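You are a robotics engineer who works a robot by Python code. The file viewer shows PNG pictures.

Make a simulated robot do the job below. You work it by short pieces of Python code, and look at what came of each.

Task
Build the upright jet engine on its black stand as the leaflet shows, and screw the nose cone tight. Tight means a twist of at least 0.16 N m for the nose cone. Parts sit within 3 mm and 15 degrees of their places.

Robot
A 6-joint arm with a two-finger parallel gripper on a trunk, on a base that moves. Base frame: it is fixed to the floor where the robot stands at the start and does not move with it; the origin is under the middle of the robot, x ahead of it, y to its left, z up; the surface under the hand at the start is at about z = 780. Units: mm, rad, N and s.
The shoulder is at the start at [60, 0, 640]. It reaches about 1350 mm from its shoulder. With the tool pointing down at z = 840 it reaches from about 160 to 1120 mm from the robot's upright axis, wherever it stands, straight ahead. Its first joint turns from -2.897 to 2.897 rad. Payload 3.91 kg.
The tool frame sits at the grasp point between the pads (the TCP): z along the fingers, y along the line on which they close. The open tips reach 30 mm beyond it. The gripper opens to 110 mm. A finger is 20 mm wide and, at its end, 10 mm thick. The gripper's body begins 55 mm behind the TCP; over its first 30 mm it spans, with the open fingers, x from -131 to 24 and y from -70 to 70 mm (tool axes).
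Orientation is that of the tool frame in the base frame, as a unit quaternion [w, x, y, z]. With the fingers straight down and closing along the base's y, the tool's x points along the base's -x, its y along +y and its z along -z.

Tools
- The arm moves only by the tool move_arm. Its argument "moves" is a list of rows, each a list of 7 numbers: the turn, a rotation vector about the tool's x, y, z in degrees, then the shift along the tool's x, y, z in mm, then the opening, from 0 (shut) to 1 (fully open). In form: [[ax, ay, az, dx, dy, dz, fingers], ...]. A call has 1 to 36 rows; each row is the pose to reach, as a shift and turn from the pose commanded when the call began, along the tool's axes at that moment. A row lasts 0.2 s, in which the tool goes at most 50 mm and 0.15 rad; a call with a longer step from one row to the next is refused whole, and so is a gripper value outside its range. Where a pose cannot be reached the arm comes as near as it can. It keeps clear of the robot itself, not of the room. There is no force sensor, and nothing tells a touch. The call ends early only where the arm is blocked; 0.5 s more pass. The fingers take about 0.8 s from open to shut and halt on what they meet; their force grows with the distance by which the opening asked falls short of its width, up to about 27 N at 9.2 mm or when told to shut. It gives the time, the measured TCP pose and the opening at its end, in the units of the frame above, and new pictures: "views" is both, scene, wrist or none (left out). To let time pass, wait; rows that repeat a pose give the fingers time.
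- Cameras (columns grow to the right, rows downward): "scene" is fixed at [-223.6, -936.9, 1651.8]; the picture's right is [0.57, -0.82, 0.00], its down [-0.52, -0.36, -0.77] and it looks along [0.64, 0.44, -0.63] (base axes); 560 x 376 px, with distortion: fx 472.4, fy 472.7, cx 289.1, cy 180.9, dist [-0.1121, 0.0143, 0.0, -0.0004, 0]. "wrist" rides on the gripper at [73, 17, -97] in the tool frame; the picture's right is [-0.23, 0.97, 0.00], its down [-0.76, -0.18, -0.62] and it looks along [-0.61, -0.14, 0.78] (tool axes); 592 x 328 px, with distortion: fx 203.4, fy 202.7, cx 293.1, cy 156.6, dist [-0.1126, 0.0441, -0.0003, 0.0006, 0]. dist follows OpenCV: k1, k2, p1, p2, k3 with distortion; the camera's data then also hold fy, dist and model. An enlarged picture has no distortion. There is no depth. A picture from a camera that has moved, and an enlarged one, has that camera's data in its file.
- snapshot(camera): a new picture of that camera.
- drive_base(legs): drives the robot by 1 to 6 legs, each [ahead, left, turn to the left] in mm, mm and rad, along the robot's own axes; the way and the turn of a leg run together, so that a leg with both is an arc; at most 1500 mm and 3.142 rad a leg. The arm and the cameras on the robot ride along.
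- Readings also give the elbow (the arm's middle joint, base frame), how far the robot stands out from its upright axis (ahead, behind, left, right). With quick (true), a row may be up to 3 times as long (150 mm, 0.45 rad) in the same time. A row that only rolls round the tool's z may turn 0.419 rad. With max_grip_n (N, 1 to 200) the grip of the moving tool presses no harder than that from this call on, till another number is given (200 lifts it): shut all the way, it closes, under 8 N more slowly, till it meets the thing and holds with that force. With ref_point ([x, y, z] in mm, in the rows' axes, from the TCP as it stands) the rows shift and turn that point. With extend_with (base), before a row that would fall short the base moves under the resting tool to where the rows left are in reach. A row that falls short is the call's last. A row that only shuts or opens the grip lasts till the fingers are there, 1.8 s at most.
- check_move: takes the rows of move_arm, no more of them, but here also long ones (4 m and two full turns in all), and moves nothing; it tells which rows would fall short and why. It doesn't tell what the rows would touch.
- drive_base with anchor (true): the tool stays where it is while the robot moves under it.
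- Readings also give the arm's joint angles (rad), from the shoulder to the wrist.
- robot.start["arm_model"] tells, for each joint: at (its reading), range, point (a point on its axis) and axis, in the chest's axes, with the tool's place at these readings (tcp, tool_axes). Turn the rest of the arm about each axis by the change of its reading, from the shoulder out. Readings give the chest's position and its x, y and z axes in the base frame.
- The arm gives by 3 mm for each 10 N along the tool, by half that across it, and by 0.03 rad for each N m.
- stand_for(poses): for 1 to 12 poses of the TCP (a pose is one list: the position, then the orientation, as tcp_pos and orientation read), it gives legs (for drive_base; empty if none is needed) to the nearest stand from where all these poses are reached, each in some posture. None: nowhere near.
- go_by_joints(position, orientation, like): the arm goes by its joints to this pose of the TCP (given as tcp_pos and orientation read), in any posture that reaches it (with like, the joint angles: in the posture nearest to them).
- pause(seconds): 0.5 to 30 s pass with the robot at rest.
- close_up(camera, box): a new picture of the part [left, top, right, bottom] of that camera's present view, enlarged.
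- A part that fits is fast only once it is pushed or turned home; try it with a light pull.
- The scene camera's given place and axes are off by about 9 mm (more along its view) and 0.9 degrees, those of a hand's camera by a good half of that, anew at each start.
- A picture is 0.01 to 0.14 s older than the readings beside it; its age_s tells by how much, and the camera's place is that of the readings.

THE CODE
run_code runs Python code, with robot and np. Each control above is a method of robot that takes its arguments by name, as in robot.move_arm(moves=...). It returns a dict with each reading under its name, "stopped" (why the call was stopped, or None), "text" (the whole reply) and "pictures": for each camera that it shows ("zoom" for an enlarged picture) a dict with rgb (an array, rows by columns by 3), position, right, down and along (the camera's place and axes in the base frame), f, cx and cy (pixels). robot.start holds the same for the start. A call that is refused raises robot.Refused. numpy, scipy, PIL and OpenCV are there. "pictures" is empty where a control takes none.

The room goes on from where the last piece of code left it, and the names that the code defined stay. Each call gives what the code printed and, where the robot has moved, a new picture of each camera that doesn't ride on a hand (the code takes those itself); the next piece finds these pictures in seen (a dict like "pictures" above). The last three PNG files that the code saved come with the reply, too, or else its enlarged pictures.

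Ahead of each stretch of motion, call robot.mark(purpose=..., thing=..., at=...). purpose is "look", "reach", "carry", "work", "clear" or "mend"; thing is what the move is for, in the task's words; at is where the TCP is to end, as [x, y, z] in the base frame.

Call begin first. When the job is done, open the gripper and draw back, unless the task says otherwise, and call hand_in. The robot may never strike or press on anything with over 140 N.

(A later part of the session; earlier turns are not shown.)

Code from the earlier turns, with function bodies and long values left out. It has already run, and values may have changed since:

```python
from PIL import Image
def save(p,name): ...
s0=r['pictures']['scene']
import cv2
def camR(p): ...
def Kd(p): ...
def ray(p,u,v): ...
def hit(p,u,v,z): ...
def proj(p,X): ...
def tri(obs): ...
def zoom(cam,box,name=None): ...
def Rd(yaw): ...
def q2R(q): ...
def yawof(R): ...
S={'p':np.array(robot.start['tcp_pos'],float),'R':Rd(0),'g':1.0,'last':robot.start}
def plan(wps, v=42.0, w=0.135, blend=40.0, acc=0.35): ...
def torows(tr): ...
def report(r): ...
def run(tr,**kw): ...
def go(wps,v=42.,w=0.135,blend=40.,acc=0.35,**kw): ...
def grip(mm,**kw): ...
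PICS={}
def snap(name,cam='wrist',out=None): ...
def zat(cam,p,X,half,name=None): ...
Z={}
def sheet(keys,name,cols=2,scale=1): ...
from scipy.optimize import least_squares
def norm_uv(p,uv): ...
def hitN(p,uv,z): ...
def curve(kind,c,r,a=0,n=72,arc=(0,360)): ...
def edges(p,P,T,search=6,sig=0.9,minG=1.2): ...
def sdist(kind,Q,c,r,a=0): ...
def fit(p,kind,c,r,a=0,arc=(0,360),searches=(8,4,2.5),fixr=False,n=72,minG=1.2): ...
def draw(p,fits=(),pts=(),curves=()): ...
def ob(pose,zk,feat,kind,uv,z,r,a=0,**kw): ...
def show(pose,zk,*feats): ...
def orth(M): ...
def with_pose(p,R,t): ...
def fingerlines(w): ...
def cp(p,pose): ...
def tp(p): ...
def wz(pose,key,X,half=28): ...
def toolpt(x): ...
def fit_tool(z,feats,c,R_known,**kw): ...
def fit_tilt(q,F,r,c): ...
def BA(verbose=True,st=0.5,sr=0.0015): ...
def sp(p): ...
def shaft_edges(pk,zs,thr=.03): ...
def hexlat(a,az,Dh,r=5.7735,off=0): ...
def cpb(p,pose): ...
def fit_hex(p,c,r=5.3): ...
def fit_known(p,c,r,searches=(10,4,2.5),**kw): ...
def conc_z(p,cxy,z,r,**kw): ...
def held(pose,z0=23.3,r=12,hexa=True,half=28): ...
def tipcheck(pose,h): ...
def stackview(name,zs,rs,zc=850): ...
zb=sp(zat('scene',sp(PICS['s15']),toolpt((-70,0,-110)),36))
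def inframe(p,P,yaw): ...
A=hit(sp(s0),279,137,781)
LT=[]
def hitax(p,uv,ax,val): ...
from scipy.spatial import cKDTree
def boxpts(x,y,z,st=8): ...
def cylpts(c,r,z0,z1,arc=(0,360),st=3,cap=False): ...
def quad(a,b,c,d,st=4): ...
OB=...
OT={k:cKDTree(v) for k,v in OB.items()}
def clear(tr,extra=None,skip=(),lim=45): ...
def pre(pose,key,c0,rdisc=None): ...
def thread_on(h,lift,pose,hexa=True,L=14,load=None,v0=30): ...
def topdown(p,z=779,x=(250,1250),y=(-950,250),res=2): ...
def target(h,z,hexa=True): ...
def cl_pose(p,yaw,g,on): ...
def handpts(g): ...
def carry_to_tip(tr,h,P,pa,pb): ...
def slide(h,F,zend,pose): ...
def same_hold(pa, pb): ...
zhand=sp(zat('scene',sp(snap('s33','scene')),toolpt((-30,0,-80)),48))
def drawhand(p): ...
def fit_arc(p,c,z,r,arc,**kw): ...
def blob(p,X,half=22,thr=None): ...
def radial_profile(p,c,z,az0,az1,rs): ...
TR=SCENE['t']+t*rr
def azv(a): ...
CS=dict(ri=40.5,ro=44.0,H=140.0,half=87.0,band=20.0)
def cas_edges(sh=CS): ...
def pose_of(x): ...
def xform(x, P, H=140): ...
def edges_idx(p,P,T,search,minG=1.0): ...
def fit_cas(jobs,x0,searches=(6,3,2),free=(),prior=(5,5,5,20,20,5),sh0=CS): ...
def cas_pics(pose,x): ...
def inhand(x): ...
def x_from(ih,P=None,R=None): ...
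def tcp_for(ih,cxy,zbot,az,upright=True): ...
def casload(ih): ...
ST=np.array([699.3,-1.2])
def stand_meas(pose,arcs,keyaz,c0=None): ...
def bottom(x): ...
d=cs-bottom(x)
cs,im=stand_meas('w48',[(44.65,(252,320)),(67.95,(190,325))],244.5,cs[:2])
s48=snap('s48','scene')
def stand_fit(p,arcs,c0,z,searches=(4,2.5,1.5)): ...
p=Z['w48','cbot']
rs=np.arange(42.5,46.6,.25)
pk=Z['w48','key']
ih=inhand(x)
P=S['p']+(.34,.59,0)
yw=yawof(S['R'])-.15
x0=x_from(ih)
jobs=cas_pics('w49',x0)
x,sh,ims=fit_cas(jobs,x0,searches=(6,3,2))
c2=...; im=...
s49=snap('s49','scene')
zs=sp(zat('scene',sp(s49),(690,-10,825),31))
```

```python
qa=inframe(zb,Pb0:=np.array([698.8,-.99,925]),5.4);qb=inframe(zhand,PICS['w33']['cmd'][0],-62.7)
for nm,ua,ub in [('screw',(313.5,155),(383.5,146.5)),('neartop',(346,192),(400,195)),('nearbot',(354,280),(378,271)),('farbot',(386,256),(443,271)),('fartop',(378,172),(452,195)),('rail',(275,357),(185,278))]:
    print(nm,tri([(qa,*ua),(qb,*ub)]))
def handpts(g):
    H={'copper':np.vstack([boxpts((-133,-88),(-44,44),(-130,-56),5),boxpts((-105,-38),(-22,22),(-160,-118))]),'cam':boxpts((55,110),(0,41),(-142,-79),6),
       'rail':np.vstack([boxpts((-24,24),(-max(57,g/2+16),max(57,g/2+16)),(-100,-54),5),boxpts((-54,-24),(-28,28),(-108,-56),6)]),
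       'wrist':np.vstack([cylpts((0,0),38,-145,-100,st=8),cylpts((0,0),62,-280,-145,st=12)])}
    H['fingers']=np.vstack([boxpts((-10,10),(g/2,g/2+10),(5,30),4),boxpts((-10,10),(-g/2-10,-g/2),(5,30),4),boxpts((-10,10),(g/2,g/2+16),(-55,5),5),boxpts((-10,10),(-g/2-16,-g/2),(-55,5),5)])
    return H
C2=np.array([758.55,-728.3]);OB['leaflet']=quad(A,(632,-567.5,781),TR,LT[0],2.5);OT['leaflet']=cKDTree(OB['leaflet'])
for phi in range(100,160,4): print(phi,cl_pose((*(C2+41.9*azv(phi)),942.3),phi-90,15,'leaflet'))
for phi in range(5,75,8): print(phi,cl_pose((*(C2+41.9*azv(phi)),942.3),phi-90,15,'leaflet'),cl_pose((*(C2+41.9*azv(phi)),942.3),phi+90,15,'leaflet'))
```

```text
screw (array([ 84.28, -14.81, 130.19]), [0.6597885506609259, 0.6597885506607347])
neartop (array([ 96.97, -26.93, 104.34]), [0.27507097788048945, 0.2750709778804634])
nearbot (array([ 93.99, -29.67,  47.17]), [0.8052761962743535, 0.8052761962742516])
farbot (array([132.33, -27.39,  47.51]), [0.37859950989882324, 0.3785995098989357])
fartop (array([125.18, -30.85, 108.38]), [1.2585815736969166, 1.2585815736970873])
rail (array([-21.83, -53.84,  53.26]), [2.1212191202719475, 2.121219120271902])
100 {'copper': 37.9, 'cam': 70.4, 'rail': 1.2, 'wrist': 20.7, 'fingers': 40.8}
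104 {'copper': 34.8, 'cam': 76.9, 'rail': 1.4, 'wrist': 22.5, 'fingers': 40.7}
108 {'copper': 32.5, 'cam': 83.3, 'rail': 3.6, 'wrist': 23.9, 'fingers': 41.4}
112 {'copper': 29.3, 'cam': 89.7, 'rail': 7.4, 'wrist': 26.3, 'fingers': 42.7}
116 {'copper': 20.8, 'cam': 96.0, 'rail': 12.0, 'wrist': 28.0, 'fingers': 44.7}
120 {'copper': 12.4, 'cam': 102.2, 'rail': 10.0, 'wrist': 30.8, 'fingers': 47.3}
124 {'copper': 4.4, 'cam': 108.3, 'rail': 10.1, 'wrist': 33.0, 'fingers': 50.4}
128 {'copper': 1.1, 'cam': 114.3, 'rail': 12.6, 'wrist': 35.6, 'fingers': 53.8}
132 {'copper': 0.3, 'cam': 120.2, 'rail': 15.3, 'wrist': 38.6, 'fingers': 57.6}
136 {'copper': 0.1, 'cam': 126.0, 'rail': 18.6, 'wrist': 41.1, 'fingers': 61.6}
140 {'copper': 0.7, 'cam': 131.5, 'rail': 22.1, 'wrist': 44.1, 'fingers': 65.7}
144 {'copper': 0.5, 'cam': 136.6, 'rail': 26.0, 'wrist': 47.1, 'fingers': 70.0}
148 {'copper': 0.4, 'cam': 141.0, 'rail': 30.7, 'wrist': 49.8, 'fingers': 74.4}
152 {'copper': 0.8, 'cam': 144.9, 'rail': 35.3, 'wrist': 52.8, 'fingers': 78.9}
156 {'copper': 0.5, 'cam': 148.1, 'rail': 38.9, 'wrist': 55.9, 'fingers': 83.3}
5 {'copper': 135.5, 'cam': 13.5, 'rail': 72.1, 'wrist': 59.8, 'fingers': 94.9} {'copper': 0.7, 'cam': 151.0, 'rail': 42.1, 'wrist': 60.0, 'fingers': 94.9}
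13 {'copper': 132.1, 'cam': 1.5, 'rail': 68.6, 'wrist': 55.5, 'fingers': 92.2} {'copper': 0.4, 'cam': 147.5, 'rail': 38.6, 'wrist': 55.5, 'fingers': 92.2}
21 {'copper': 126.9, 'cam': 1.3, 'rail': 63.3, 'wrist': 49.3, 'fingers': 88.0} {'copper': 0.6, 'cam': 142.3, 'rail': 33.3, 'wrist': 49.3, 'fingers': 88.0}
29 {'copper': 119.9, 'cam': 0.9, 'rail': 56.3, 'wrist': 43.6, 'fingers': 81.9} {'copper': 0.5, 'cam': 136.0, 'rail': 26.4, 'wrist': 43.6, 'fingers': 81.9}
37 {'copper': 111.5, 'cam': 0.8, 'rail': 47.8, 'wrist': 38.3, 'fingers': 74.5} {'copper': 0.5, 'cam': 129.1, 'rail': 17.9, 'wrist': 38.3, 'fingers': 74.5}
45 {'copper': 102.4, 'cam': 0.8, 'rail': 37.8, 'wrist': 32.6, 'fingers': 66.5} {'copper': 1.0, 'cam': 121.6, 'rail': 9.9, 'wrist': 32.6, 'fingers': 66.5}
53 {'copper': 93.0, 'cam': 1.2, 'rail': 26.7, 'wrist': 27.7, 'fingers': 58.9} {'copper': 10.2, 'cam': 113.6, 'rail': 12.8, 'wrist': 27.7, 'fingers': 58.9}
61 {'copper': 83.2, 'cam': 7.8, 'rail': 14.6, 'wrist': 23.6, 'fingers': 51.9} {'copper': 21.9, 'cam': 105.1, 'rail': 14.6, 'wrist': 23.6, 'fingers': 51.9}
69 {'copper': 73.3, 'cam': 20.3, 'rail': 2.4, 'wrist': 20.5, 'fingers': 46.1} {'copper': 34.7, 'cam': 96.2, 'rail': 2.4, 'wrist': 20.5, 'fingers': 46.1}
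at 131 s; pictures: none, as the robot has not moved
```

```python
print('darkbox',[hitax(qb,(302,231),1,y) for y in(-15,-20,-25)],[hitax(qb,(300,160),1,y) for y in(15,20,25)],[hitax(qb,(303,187),1,y) for y in(-15,-20,-25)])
def handpts(g):
    H={'copper':np.vstack([boxpts((-134,-90),(-32,32),(-114,-44),4),boxpts((-105,-38),(-18,18),(-148,-112))]),'cam':boxpts((55,110),(0,41),(-142,-79),6),
       'rail':boxpts((-24,24),(-max(56,g/2+16),max(56,g/2+16)),(-100,-53),5),'box':boxpts((-52,-24),(-24,24),(-108,-56),5),
       'wrist':np.vstack([cylpts((0,0),38,-145,-100,st=8),cylpts((0,0),62,-280,-145,st=12)])}
    H['fingers']=np.vstack([boxpts((-10,10),(g/2,g/2+10),(5,30),4),boxpts((-10,10),(-g/2-10,-g/2),(5,30),4),boxpts((-10,10),(g/2,g/2+16),(-55,5),5),boxpts((-10,10),(-g/2-16,-g/2),(-55,5),5)])
    return H
for phi in range(114,132,2): print(phi,cl_pose((*(C2+41.9*azv(phi)),942.3),phi-90,15,'leaflet'))
```

```text
darkbox [array([ 48.02, -15.  ,  60.6 ]), array([ 47.06, -20.  ,  64.9 ]), array([ 46.11, -25.  ,  69.2 ])] [array([44.27, 15.  , 91.33]), array([45.17, 20.  , 87.35]), array([46.07, 25.  , 83.37])] [array([ 43.58, -15.  ,  94.96]), array([ 42.65, -20.  ,  99.05]), array([ 41.73, -25.  , 103.15])]
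114 {'copper': 28.8, 'cam': 92.8, 'rail': 10.0, 'box': 19.0, 'wrist': 27.0, 'fingers': 43.6}
116 {'copper': 27.1, 'cam': 96.0, 'rail': 12.3, 'box': 17.2, 'wrist': 28.0, 'fingers': 44.7}
118 {'copper': 25.6, 'cam': 99.1, 'rail': 15.0, 'box': 15.5, 'wrist': 29.3, 'fingers': 46.0}
120 {'copper': 23.2, 'cam': 102.2, 'rail': 18.0, 'box': 14.4, 'wrist': 30.8, 'fingers': 47.3}
122 {'copper': 19.1, 'cam': 105.3, 'rail': 21.1, 'box': 13.8, 'wrist': 31.9, 'fingers': 48.8}
124 {'copper': 15.1, 'cam': 108.3, 'rail': 24.3, 'box': 14.0, 'wrist': 33.0, 'fingers': 50.4}
126 {'copper': 11.1, 'cam': 111.3, 'rail': 27.5, 'box': 14.9, 'wrist': 34.2, 'fingers': 52.0}
128 {'copper': 7.2, 'cam': 114.3, 'rail': 30.8, 'box': 16.1, 'wrist': 35.6, 'fingers': 53.8}
130 {'copper': 3.2, 'cam': 117.3, 'rail': 34.1, 'box': 17.4, 'wrist': 37.2, 'fingers': 55.6}
at 131 s; pictures: none, as the robot has not moved
```

```python
PHI=119;G2=C2+41.9*azv(PHI)
robot.mark(purpose='clear',thing='first casing half',at=[658,18,1000])
r=grip(14)
OB['casA']=cylpts(ST,44,787,927,arc=(68,241));OT['casA']=cKDTree(OB['casA'])
OB['cas2']=cylpts(C2,44,779,919.3,arc=(-5,168));OT['cas2']=cKDTree(OB['cas2'])
W2=np.r_[G2+32*azv(-125),975]
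tr=plan([((655,17,1030),None,14),((625,-590,1030),35,22),((672,-725,995),29,22),(W2,29,22)],v=[30,42,36,20],blend=45);clear(tr)
s50=snap('s50','scene');zs=sp(zat('scene',sp(s50),(690,-10,860),36));sheet([zs['rgb']],'a.png',cols=1,scale=1.7)
```

```text
t 131.4 tcp [663.4, 15.9, 950.5] cmd [661.35  15.7  949.  ] yaw 65.5 rerr [-0.16  0.03  0.22] grip 14.2 q [-0.03, 0.014, 0.0, 1.775, -0.003, 1.349, -1.114] 
rows 27 clear {('rail', 'shaft'): (32.3, 0), ('box', 'shaft'): (42.1, 0), ('fingers', 'shaft'): (1.6, 0), ('fingers', 'casA'): (4.8, 0), ('copper', 'leaflet'): (1.0, 22), ('fingers', 'cas2'): (25.7, 26), ('box', 'leaflet'): (43.2, 26)}
at 131 s; pictures: scene, a.png
```

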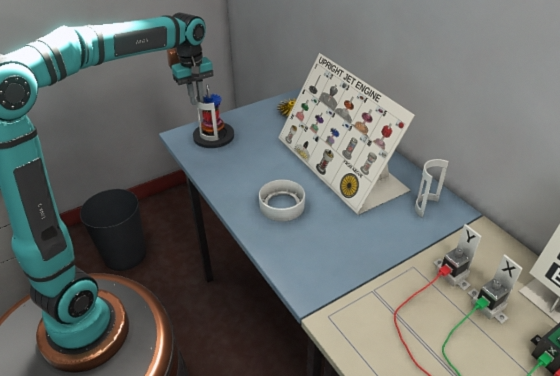

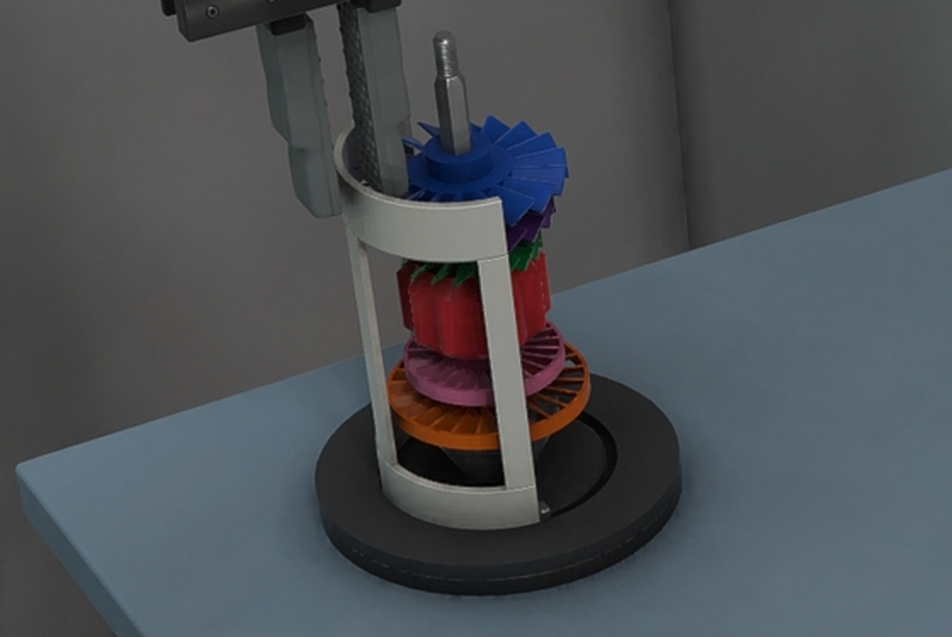

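```python
tr=plan([((657,17,1035),None,14),((635,-590,1035),35,22),((716,-720,1030),29,22),(W2,29,22)],v=[30,42,38,20],blend=35);clear(tr)
print(robot.check_move(moves=torows(tr))['text'])
```

```text
rows 27 clear {('rail', 'shaft'): (32.3, 0), ('box', 'shaft'): (42.1, 0), ('fingers', 'shaft'): (1.6, 0), ('fingers', 'casA'): (4.7, 0), ('copper', 'leaflet'): (20.8, 24), ('fingers', 'cas2'): (25.7, 26), ('box', 'leaflet'): (43.2, 26)}
every row is in reach
at 131 s; pictures: scene
```

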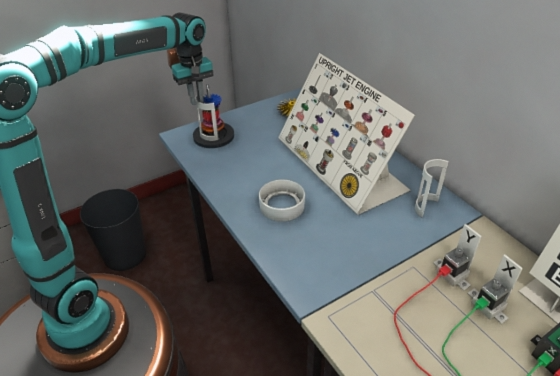

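```python
W2=np.array([722,-722,975.])
tr=plan([((657,17,1040),None,14),((635,-590,1045),35,22),((720,-727,1045),29,22),(W2,29,22)],v=[30,42,36,20],blend=32);clear(tr)
robot.mark(purpose='reach',thing='second casing half',at=[G2[0],G2[1]+1,944])
r=run(tr)
snap('w51',out='b.png')
s51=snap('s51','scene');zs=sp(zat('scene',sp(s51),(770,-680,990),55));save(zs,'a.png')
```

```text
rows 28 clear {('rail', 'shaft'): (32.4, 0), ('box', 'shaft'): (42.1, 0), ('fingers', 'shaft'): (1.7, 0), ('fingers', 'casA'): (4.7, 0), ('copper', 'leaflet'): (25.6, 27), ('fingers', 'cas2'): (25.7, 27)}
t 138.4 tcp [722.7, -719.5, 977.0] cmd [ 722. -722.  975.] yaw 29.1 rerr [0.11 0.03 0.07] grip 22.0 q [0.829, 0.768, 0.0, 0.604, 0.002, 1.766, -1.337]
at 138 s; pictures: scene, b.png, a.png
```

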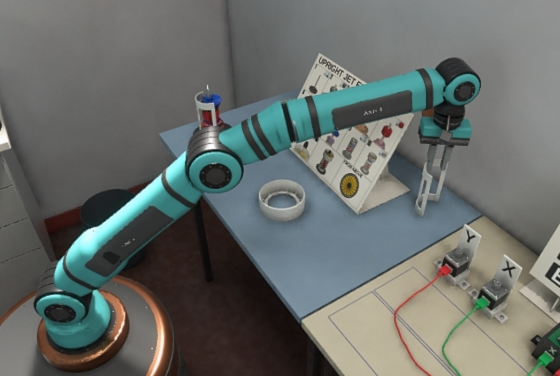

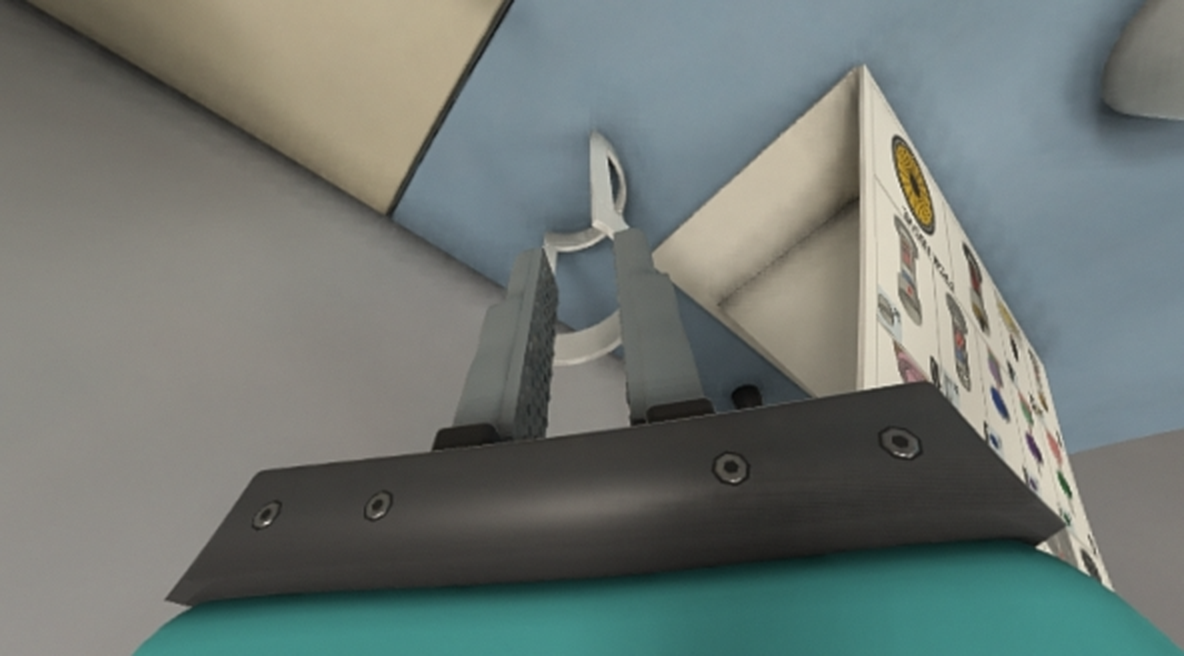

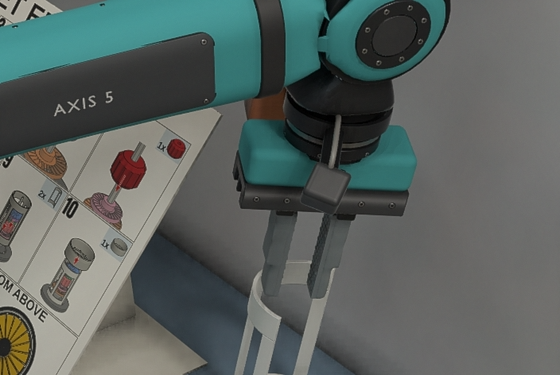

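```python
p51=cp(PICS['w51'],'w51')
zn=Z['w51','nose']=cp(zoom('wrist',[325,165,424,220]),'w51')
zl=Z['w51','leafback']=cp(zoom('wrist',[300,20,520,215]),'w51')
print('nose base',hit(p51,373,196,779))
print('table far edge',hit(p51,196,107,779),hit(p51,250,143,779),'leaf corner',hit(p51,431.5,32.5,781),'foot corner',hit(p51,326,127,780),'prop base',hit(p51,360,152,781),hit(p51,428,99,781))
x2=np.array([*C2,919.3,0,0,81.7])
pc=wz('w51','cas',(745,-712,880),70)
sheet([cv2.convertScaleAbs(zn['rgb'],alpha=2),zl['rgb'],draw(pc,curves=[curve('c',(*C2,z),44,arc=(-4.7,168))[0] for z in(779.3,919.3)])],'a.png',cols=1,scale=1.7)
```

```text
nose base [ 931.86 -480.71  779.  ]
table far edge [ 817.02 -852.44  779.  ] [ 862.88 -759.95  779.  ] leaf corner [ 628.93 -566.14  781.  ] foot corner [ 797.06 -645.22  780.  ] prop base [ 827.85 -567.93  781.  ] [ 705.83 -512.39  781.  ]
at 138 s; pictures: a.png
```

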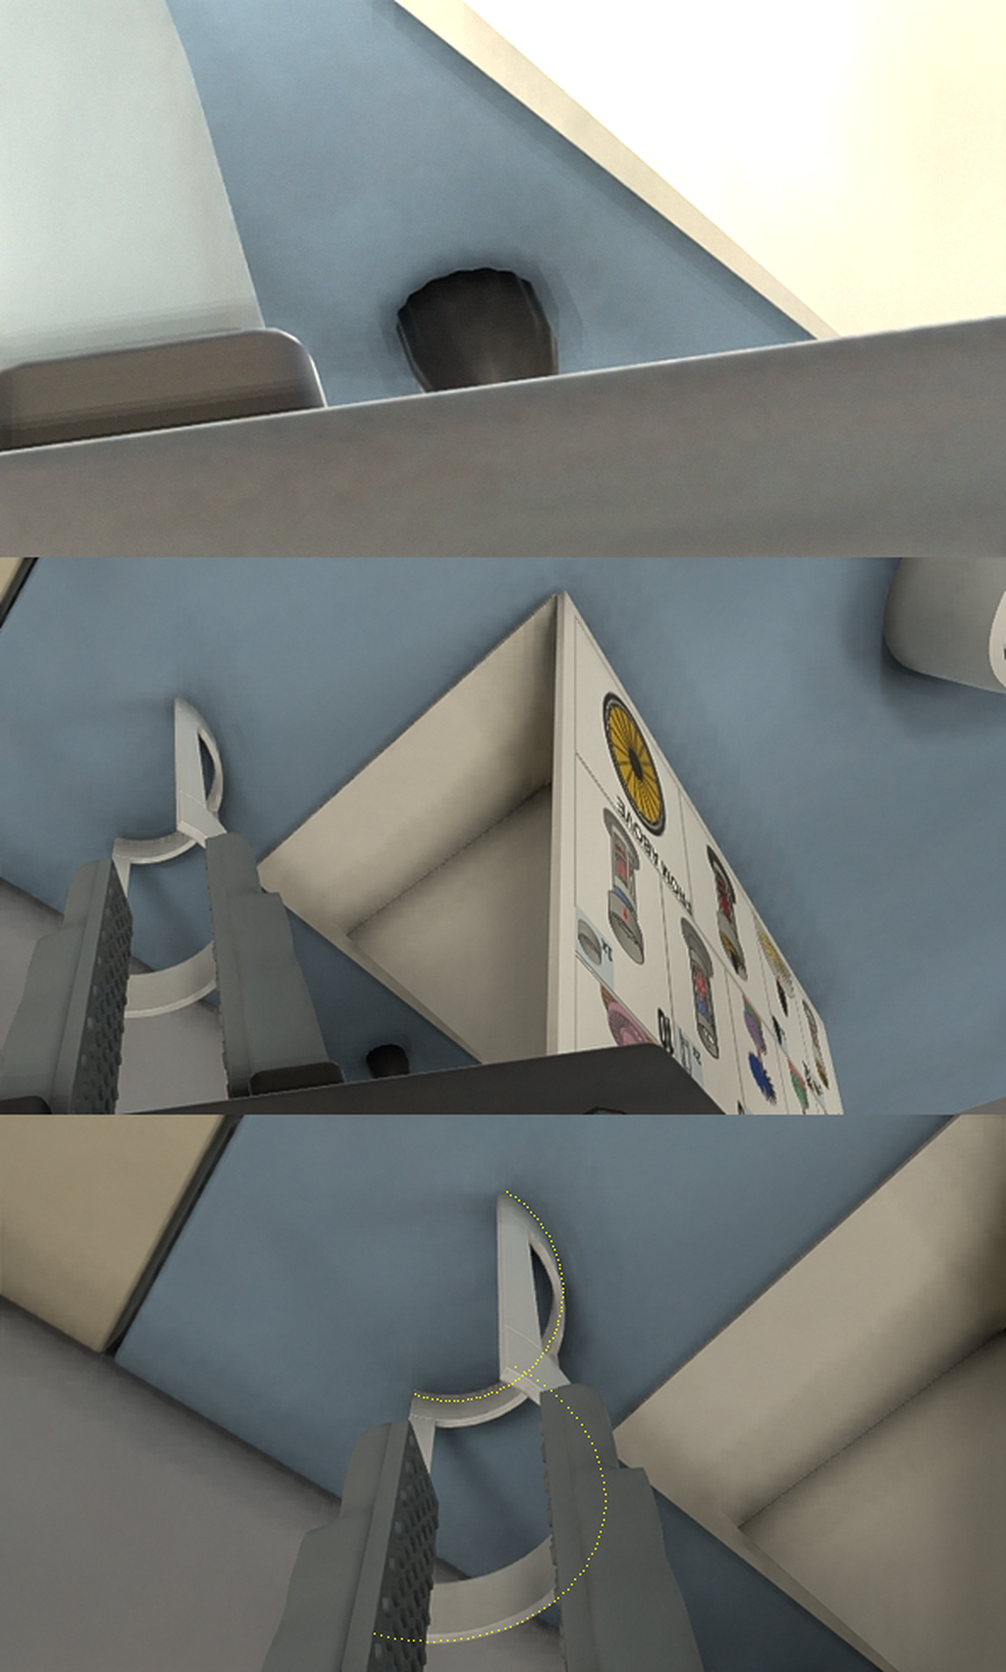

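```python
nv=np.array([0.907,-0.421]);nv/=np.linalg.norm(nv);ev=np.array([nv[1],-nv[0]]);A0=np.array([813.6,-184.1])
def en(P): P=np.array(P,float);return np.r_[(P[:2]-A0)@ev,(P[:2]-A0)@nv,P[2:]]
def xy(e,n): return A0+e*ev+n*nv
c=hit(zn,280,190,779);print('nose',c,en(c))
for nm,P in [('far edge',hit(p51,196,107,779)),('far edge',hit(p51,250,143,779)),('corner',hit(p51,431.5,32.5,781)),('foot',hit(p51,326,127,780)),('prop',hit(p51,360,152,781)),('TR',TR),('TL',LT[0])]: print(nm,en(P))
p5=cpb(PICS['w5'],'w5');p22=cp(PICS['w22'],'w22');p47=cp(PICS['w47'],'w47');ps=sp(s0)
for nm,p,uv in [('w5 floor corner',p5,(402,119)),('w5 back floor',p5,(348,112)),('w5 left floor',p5,(468,2)),('w22 corner',p22,(486,36)),('w22 back',p22,(388,73)),('bin',ps,(120,268)),('skirt',ps,(170,186)),('skirt',ps,(70,225))]:
    print(nm,en(hit(p,*uv,0)))
for nm,uv in [('t1',(159.5,134)),('t2',(301,320)),('t3',(481,215))]: print(nm,en(hit(ps,*uv,779)))
print('robot',en((0,0,0)),'stand',en((*ST,0)))
zw=sp(zoom('scene',[400,130,560,290],'a.png'))
Image.fromarray(PICS['w5']['rgb'][0:180,320:520]).resize((1000,900),Image.LANCZOS).save('b.png')
```

```text
nose [ 937.37 -476.55  779.  ] [213.16 235.39 779.  ]
far edge [604.78 284.49 779.  ]
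far edge [501.58 287.14 779.  ]
corner [424.28  -6.66 781.  ]
foot [425.22 179.14 780.  ]
prop [342.15 174.53 781.  ]
TR [ 424.41  147.23 1040.27]
TL [  -0.06  148.85 1038.12]
w5 floor corner [-902.39  223.14    0.  ]
w5 back floor [-545.32  252.94    0.  ]
w5 left floor [-890.31 -390.87    0.  ]
w22 corner [-932.85  238.54   -0.  ]
w22 back [-517.02  271.15    0.  ]
bin [-470.04 -584.65    0.  ]
skirt [-907.5  -181.84    0.  ]
skirt [-881.12 -732.09    0.  ]
t1 [-228.   -330.23  779.  ]
t2 [ 626.58 -307.49  779.  ]
t3 [603.79 282.99 779.  ]
robot [ 175.56 -815.49    0.  ] stand [-117.78 -180.68    0.  ]
at 138 s; pictures: a.png, b.png
```

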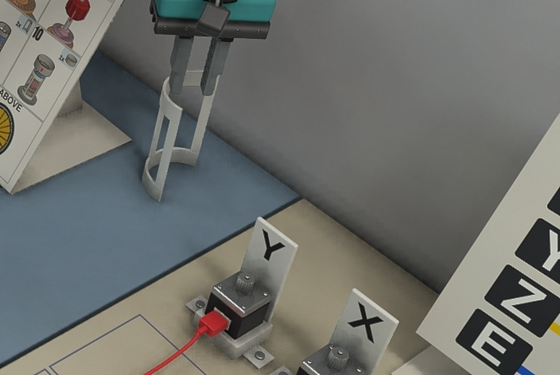

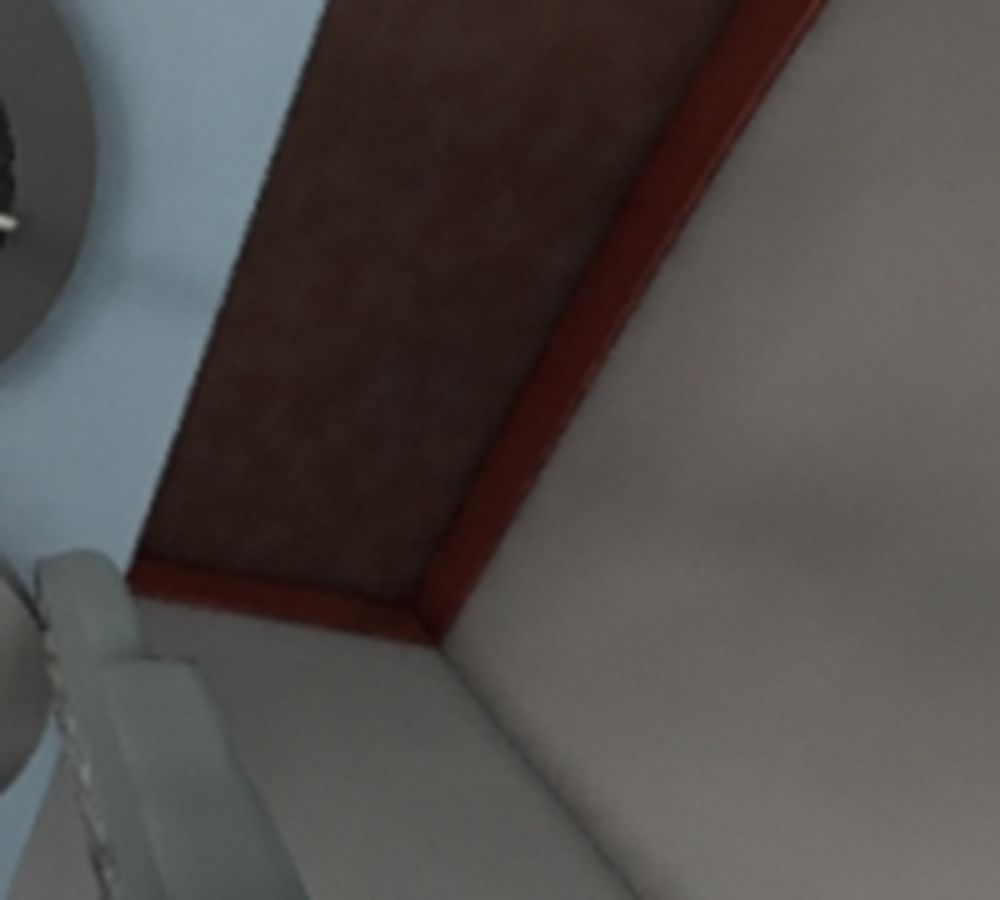

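```python
OB['wall']=quad((*xy(-400,262),779),(*xy(1100,301),779),(*xy(1100,301),1400),(*xy(-400,262),1400),5);OT['wall']=cKDTree(OB['wall'])
C2b=C2+np.array([-1.5,-2.0]);G2=C2b+41.9*azv(PHI)
tr=plan([((*G2,965),29,20)],v=16);clear(tr)
r=run(tr)
snap('w52',out='b.png');x2=np.array([*C2b,919.3,0,0,81.7])
pc=wz('w52','cas',(752,-712,880),72)
zn2=Z['w52','nose']=cp(zoom('wrist',[310,165,409,220]),'w52')
sheet([draw(pc,curves=[curve('c',(*C2b,z),44,arc=(-4.7,168))[0] for z in(779.3,919.3)]),cv2.convertScaleAbs(zn2['rgb'],alpha=2)],'a.png',cols=1,scale=2)
```

```text
rows 5 clear {('copper', 'leaflet'): (23.8, 1), ('copper', 'wall'): (33.4, 4), ('fingers', 'cas2'): (17.1, 4), ('box', 'leaflet'): (16.5, 4), ('rail', 'leaflet'): (25.2, 4), ('wrist', 'leaflet'): (40.8, 4)}
t 139.8 tcp [736.8, -693.0, 967.0] cmd [ 736.74 -693.65  965.  ] yaw 29.1 rerr [0.19 0.17 0.07] grip 20.0 q [0.798, 0.728, 0.0, 0.695, 0.0, 1.717, -1.306]
at 140 s; pictures: scene, b.png, a.png
```

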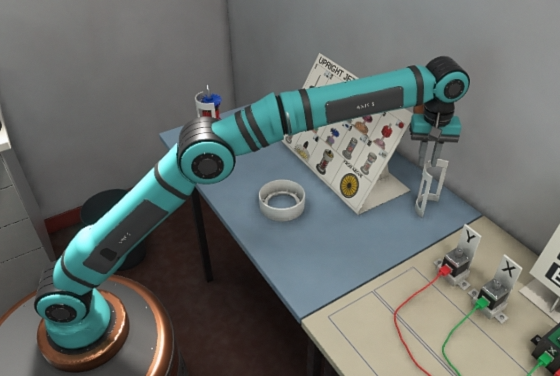

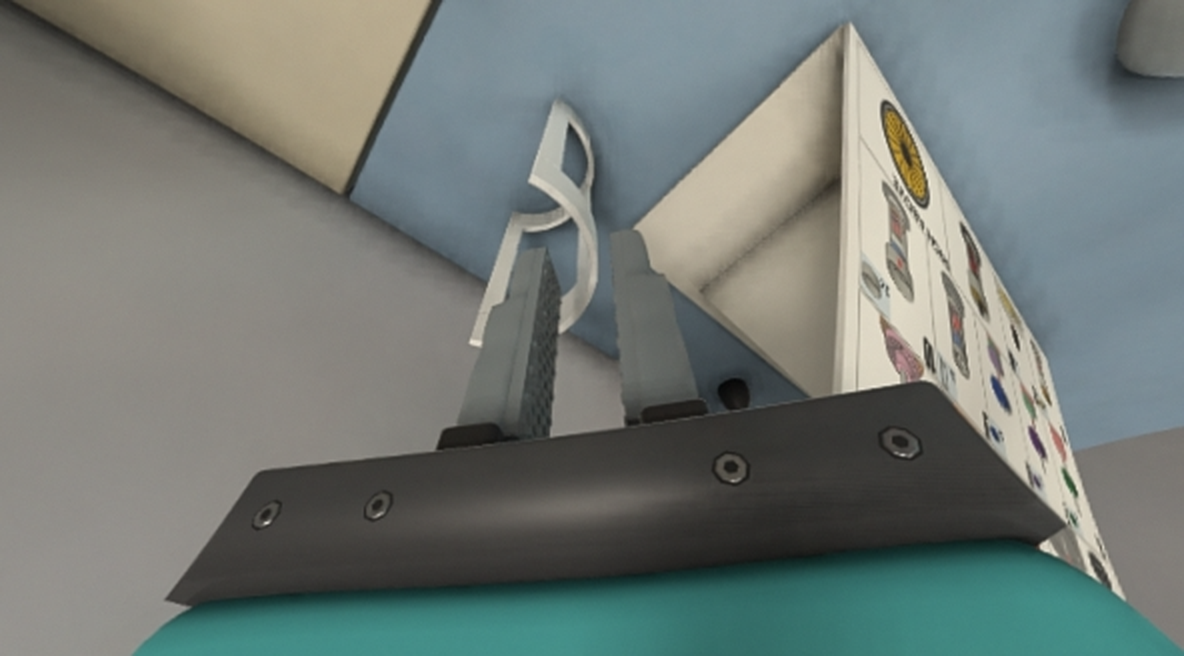

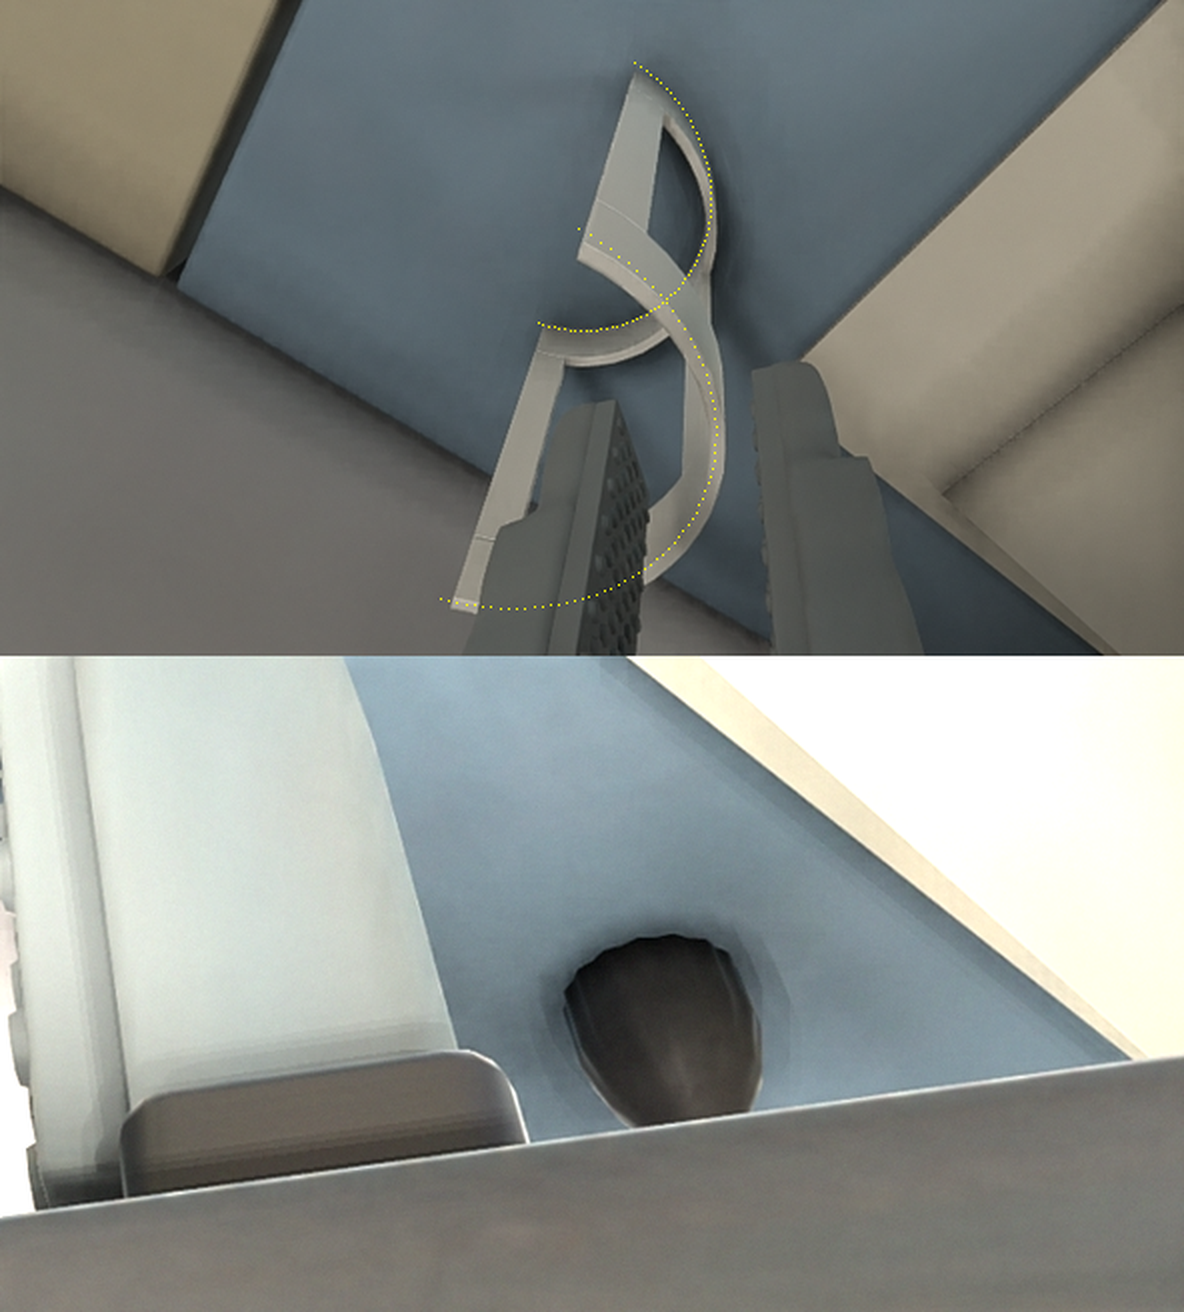

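```python
a_=hit(pc,291,123.5,919.3);b_=hit(pc,225.5,304,919.3);print(a_,b_,np.linalg.norm(a_-b_))
dch=(a_-b_)[:2];az2=np.degrees(np.arctan2(dch[1],dch[0]))-90;cc=(a_+b_)[:2]/2-2.8*azv(az2);print(cc,az2)
_cas_edges=cas_edges
def cas_edges(sh=CS):
    E=_cas_edges(sh);ri,ro,H,hf,b=sh['ri'],sh['ro'],sh['H'],sh['half'],sh['band']
    def arc(r,z,a0,a1,n):
        t=np.radians(np.linspace(a0,a1,n));return np.c_[r*np.cos(t),r*np.sin(t),np.full(n,z)],np.c_[-np.sin(t),np.cos(t),np.zeros(n)]
    def vert(r,a,z0,z1,n): return np.c_[np.tile(r*azv(a),(n,1)),np.linspace(z0,z1,n)],np.tile([0,0,1.],(n,1))
    E.update(Bto=arc(ro,H,85,58,16),Bti=arc(ri,H,85,58,16),Buo=arc(ro,H-b,68,56,8),Bbo=arc(ro,0,84,36,20),Bli=arc(ri,b,66,30,14),Bfi=vert(ri,-hf,3,H-3,36),Bbi=arc(ri,0,-84,-35,16),Blo=arc(ro,b,-66,-35,12),Bto2=arc(ro,H,30,-25,16))
    return E
def cas_picsB(pose,x):
    c=lambda r,a,z:xform(x,np.array([[*(r*azv(a)),z]]))[0]
    return [(wz(pose,'ctop',c(42,72,125),30),['Bto','Bti','te','vo','Buo']),(wz(pose,'cbot',c(42,62,15),28),['Bbo','Bli','vo']),(wz(pose,'cfar',c(42,-75,70),44),['Bfi','Bbi','Blo'])]
x2=np.array([*cc,919.3,0,0,az2]);jobs=cas_picsB('w52',x2);jobs[2][1].append('Bto2')
x,sh,ims=fit_cas(jobs,x2,searches=(7,4,2.5,2),prior=(5,5,2,6,6,5))
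sheet(ims,'a.png',cols=1,scale=1.7)
```

```text
[ 717.15 -718.36  919.3 ] [ 803.23 -731.27  919.3 ] 87.03588962788962
[ 759.77 -727.58] 81.4687358184278
pose [ 759.2  -727.85  919.52   -2.82    0.21   81.53] {} bottom [ 759.17 -728.25  779.53]
   [('Bto', 1, 16, -1.17), ('Bti', 13, 16, 0.35), ('te', 1, 4, -1.1), ('vo', 23, 23, -0.1), ('Buo', 8, 8, 0.34), ('Bbo', 6, 20, 1.1), ('Bli', 14, 14, -0.38), ('vo', 39, 40, 0.01), ('Bfi', 36, 36, -0.02), ('Bbi', 16, 16, 0.02), ('Blo', 12, 12, 0.58), ('Bto2', 16, 16, -0.13)]
at 140 s; pictures: a.png
```

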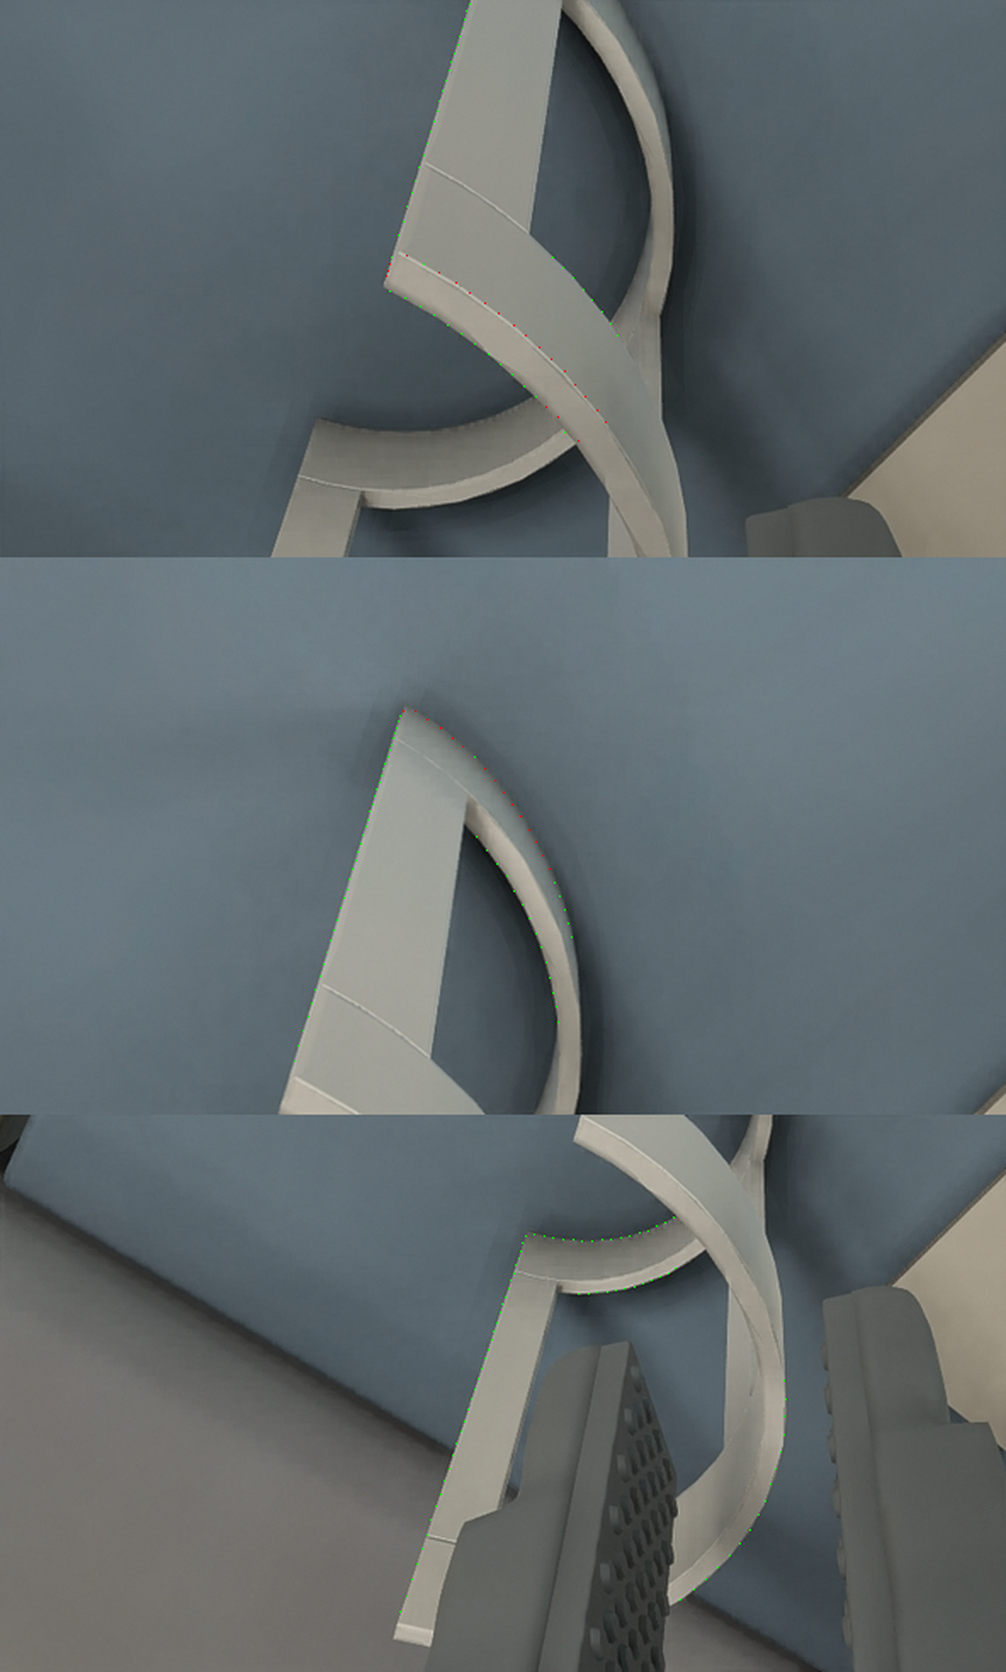

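```python
x2=x.copy();PHI=x2[5]+36;G2=x2[:2]+41.9*azv(PHI)
tr=plan([((*G2,942.3),PHI-90,15)],v=12);clear(tr)
r=run(tr);r=grip(0)
snap('w53');jobs=cas_picsB('w53',x2)
x,sh,ims=fit_cas(jobs,x2,searches=(7,4,2.5,2),prior=(5,5,2,10,10,5))
sheet(ims,'a.png',cols=1,scale=1.2)
ih=inhand(x);print(ih[0])
OT.pop('cas2')
Pa,Ra=tcp_for(ih,ST+72*azv(-25.5),835,-25.5);Pb,Rb=tcp_for(ih,ST+20*azv(-25.5),806,-25.5);Rb=Ra=Rd(yawof(Rb));print(Pa,Pb,yawof(Rb))
W3=np.array([718,-728,1045.])
tr1=plan([((G2[0]-3,G2[1]-5,965),None,None),((722,-722,990),None,None),(W3,None,None)],v=[14,18,26],blend=12,acc=.3);clear(tr1,casload(ih))
```

```text
rows 5 clear {('copper', 'leaflet'): (24.8, 0), ('copper', 'wall'): (29.5, 4), ('rail', 'leaflet'): (13.6, 4), ('box', 'leaflet'): (15.7, 3), ('wrist', 'leaflet'): (28.3, 4), ('fingers', 'cas2'): (5.6, 4)}
t 141.5 tcp [739.9, -689.5, 942.8] cmd [ 739.83 -690.7   942.3 ] yaw 27.5 rerr [0.08 0.14 0.01] grip 15.4 q [0.792, 0.71, 0.0, 0.77, 0.0, 1.658, -1.274] 
t 142.3 tcp [739.4, -689.7, 943.1] cmd [ 739.83 -690.7   942.3 ] yaw 27.5 rerr [0.2  0.17 0.01] grip 2.6 q [0.792, 0.71, 0.0, 0.768, 0.0, 1.66, -1.276] 
pose [ 758.48 -728.43  919.52   -2.73   -0.1    80.05] {} bottom [ 758.49 -728.81  779.52]
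   [('Bto', 4, 16, -1.79), ('Bti', 14, 16, 0.15), ('te', 3, 4, -0.49), ('vo', 18, 18, -0.09), ('Buo', 8, 8, -0.25), ('Bbo', 11, 20, 0.65), ('Bli', 8, 14, -0.76), ('vo', 39, 39, -0.01), ('Bfi', 36, 36, -0.03), ('Bbi', 14, 14, -0.21), ('Blo', 12, 12, 0.42)]
[  0.91 -42.08  22.78]
[805.58 -24.33 997.89] [758.64  -1.95 968.89] -78.01489204764955
rows 10 clear {('copper', 'leaflet'): (26.2, 0), ('copper', 'wall'): (29.5, 0), ('rail', 'leaflet'): (13.8, 0), ('box', 'leaflet'): (15.8, 0), ('wrist', 'leaflet'): (28.5, 0)}
at 142 s; pictures: scene, a.png
```

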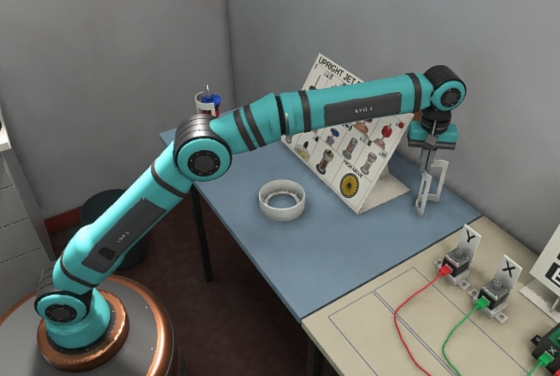

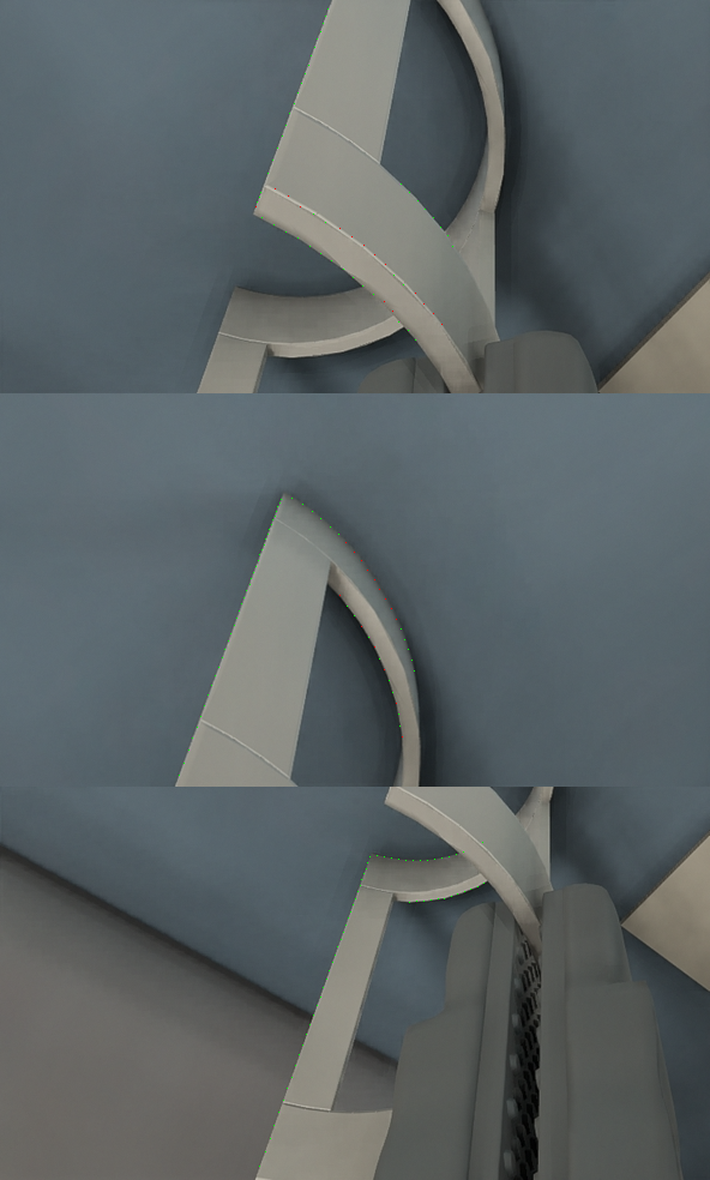

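```python
robot.mark(purpose='carry',thing='second casing half',at=[741,7,951])
r=run(tr1)
snap('w54',out='b.png');NC=np.array([937.4,-476.5,779])
zn3=wz('w54','nose',NC+(0,0,15),28)
sheet([cv2.convertScaleAbs(zn3['rgb'],alpha=2)],'a.png',cols=1,scale=2)
tr=plan([((*xy(505,-20),1050),0,None),((*xy(330,-75),1045),-40,None),((*xy(20,-62),1020),-78,None),(Pa,Ra,None),(Pb,Rb,None)],v=[34,40,40,30,16],w=.11,blend=50,acc=.25);clear(tr,casload(ih))
```

```text
t 144.7 tcp [719.3, -724.4, 1028.1] cmd [ 718. -728. 1045.] yaw 27.7 rerr [0.11 0.03 0.12] grip 2.6 q [0.833, 0.927, 0.0, 0.19, 0.002, 2.019, -1.316] 
rows 32 clear {('copper', 'wall'): (35.7, 0), ('load', 'shaft'): (10.3, 31), ('fingers', 'shaft'): (22.4, 31), ('load', 'casA'): (25.0, 31)}
at 145 s; pictures: scene, b.png, a.png
```

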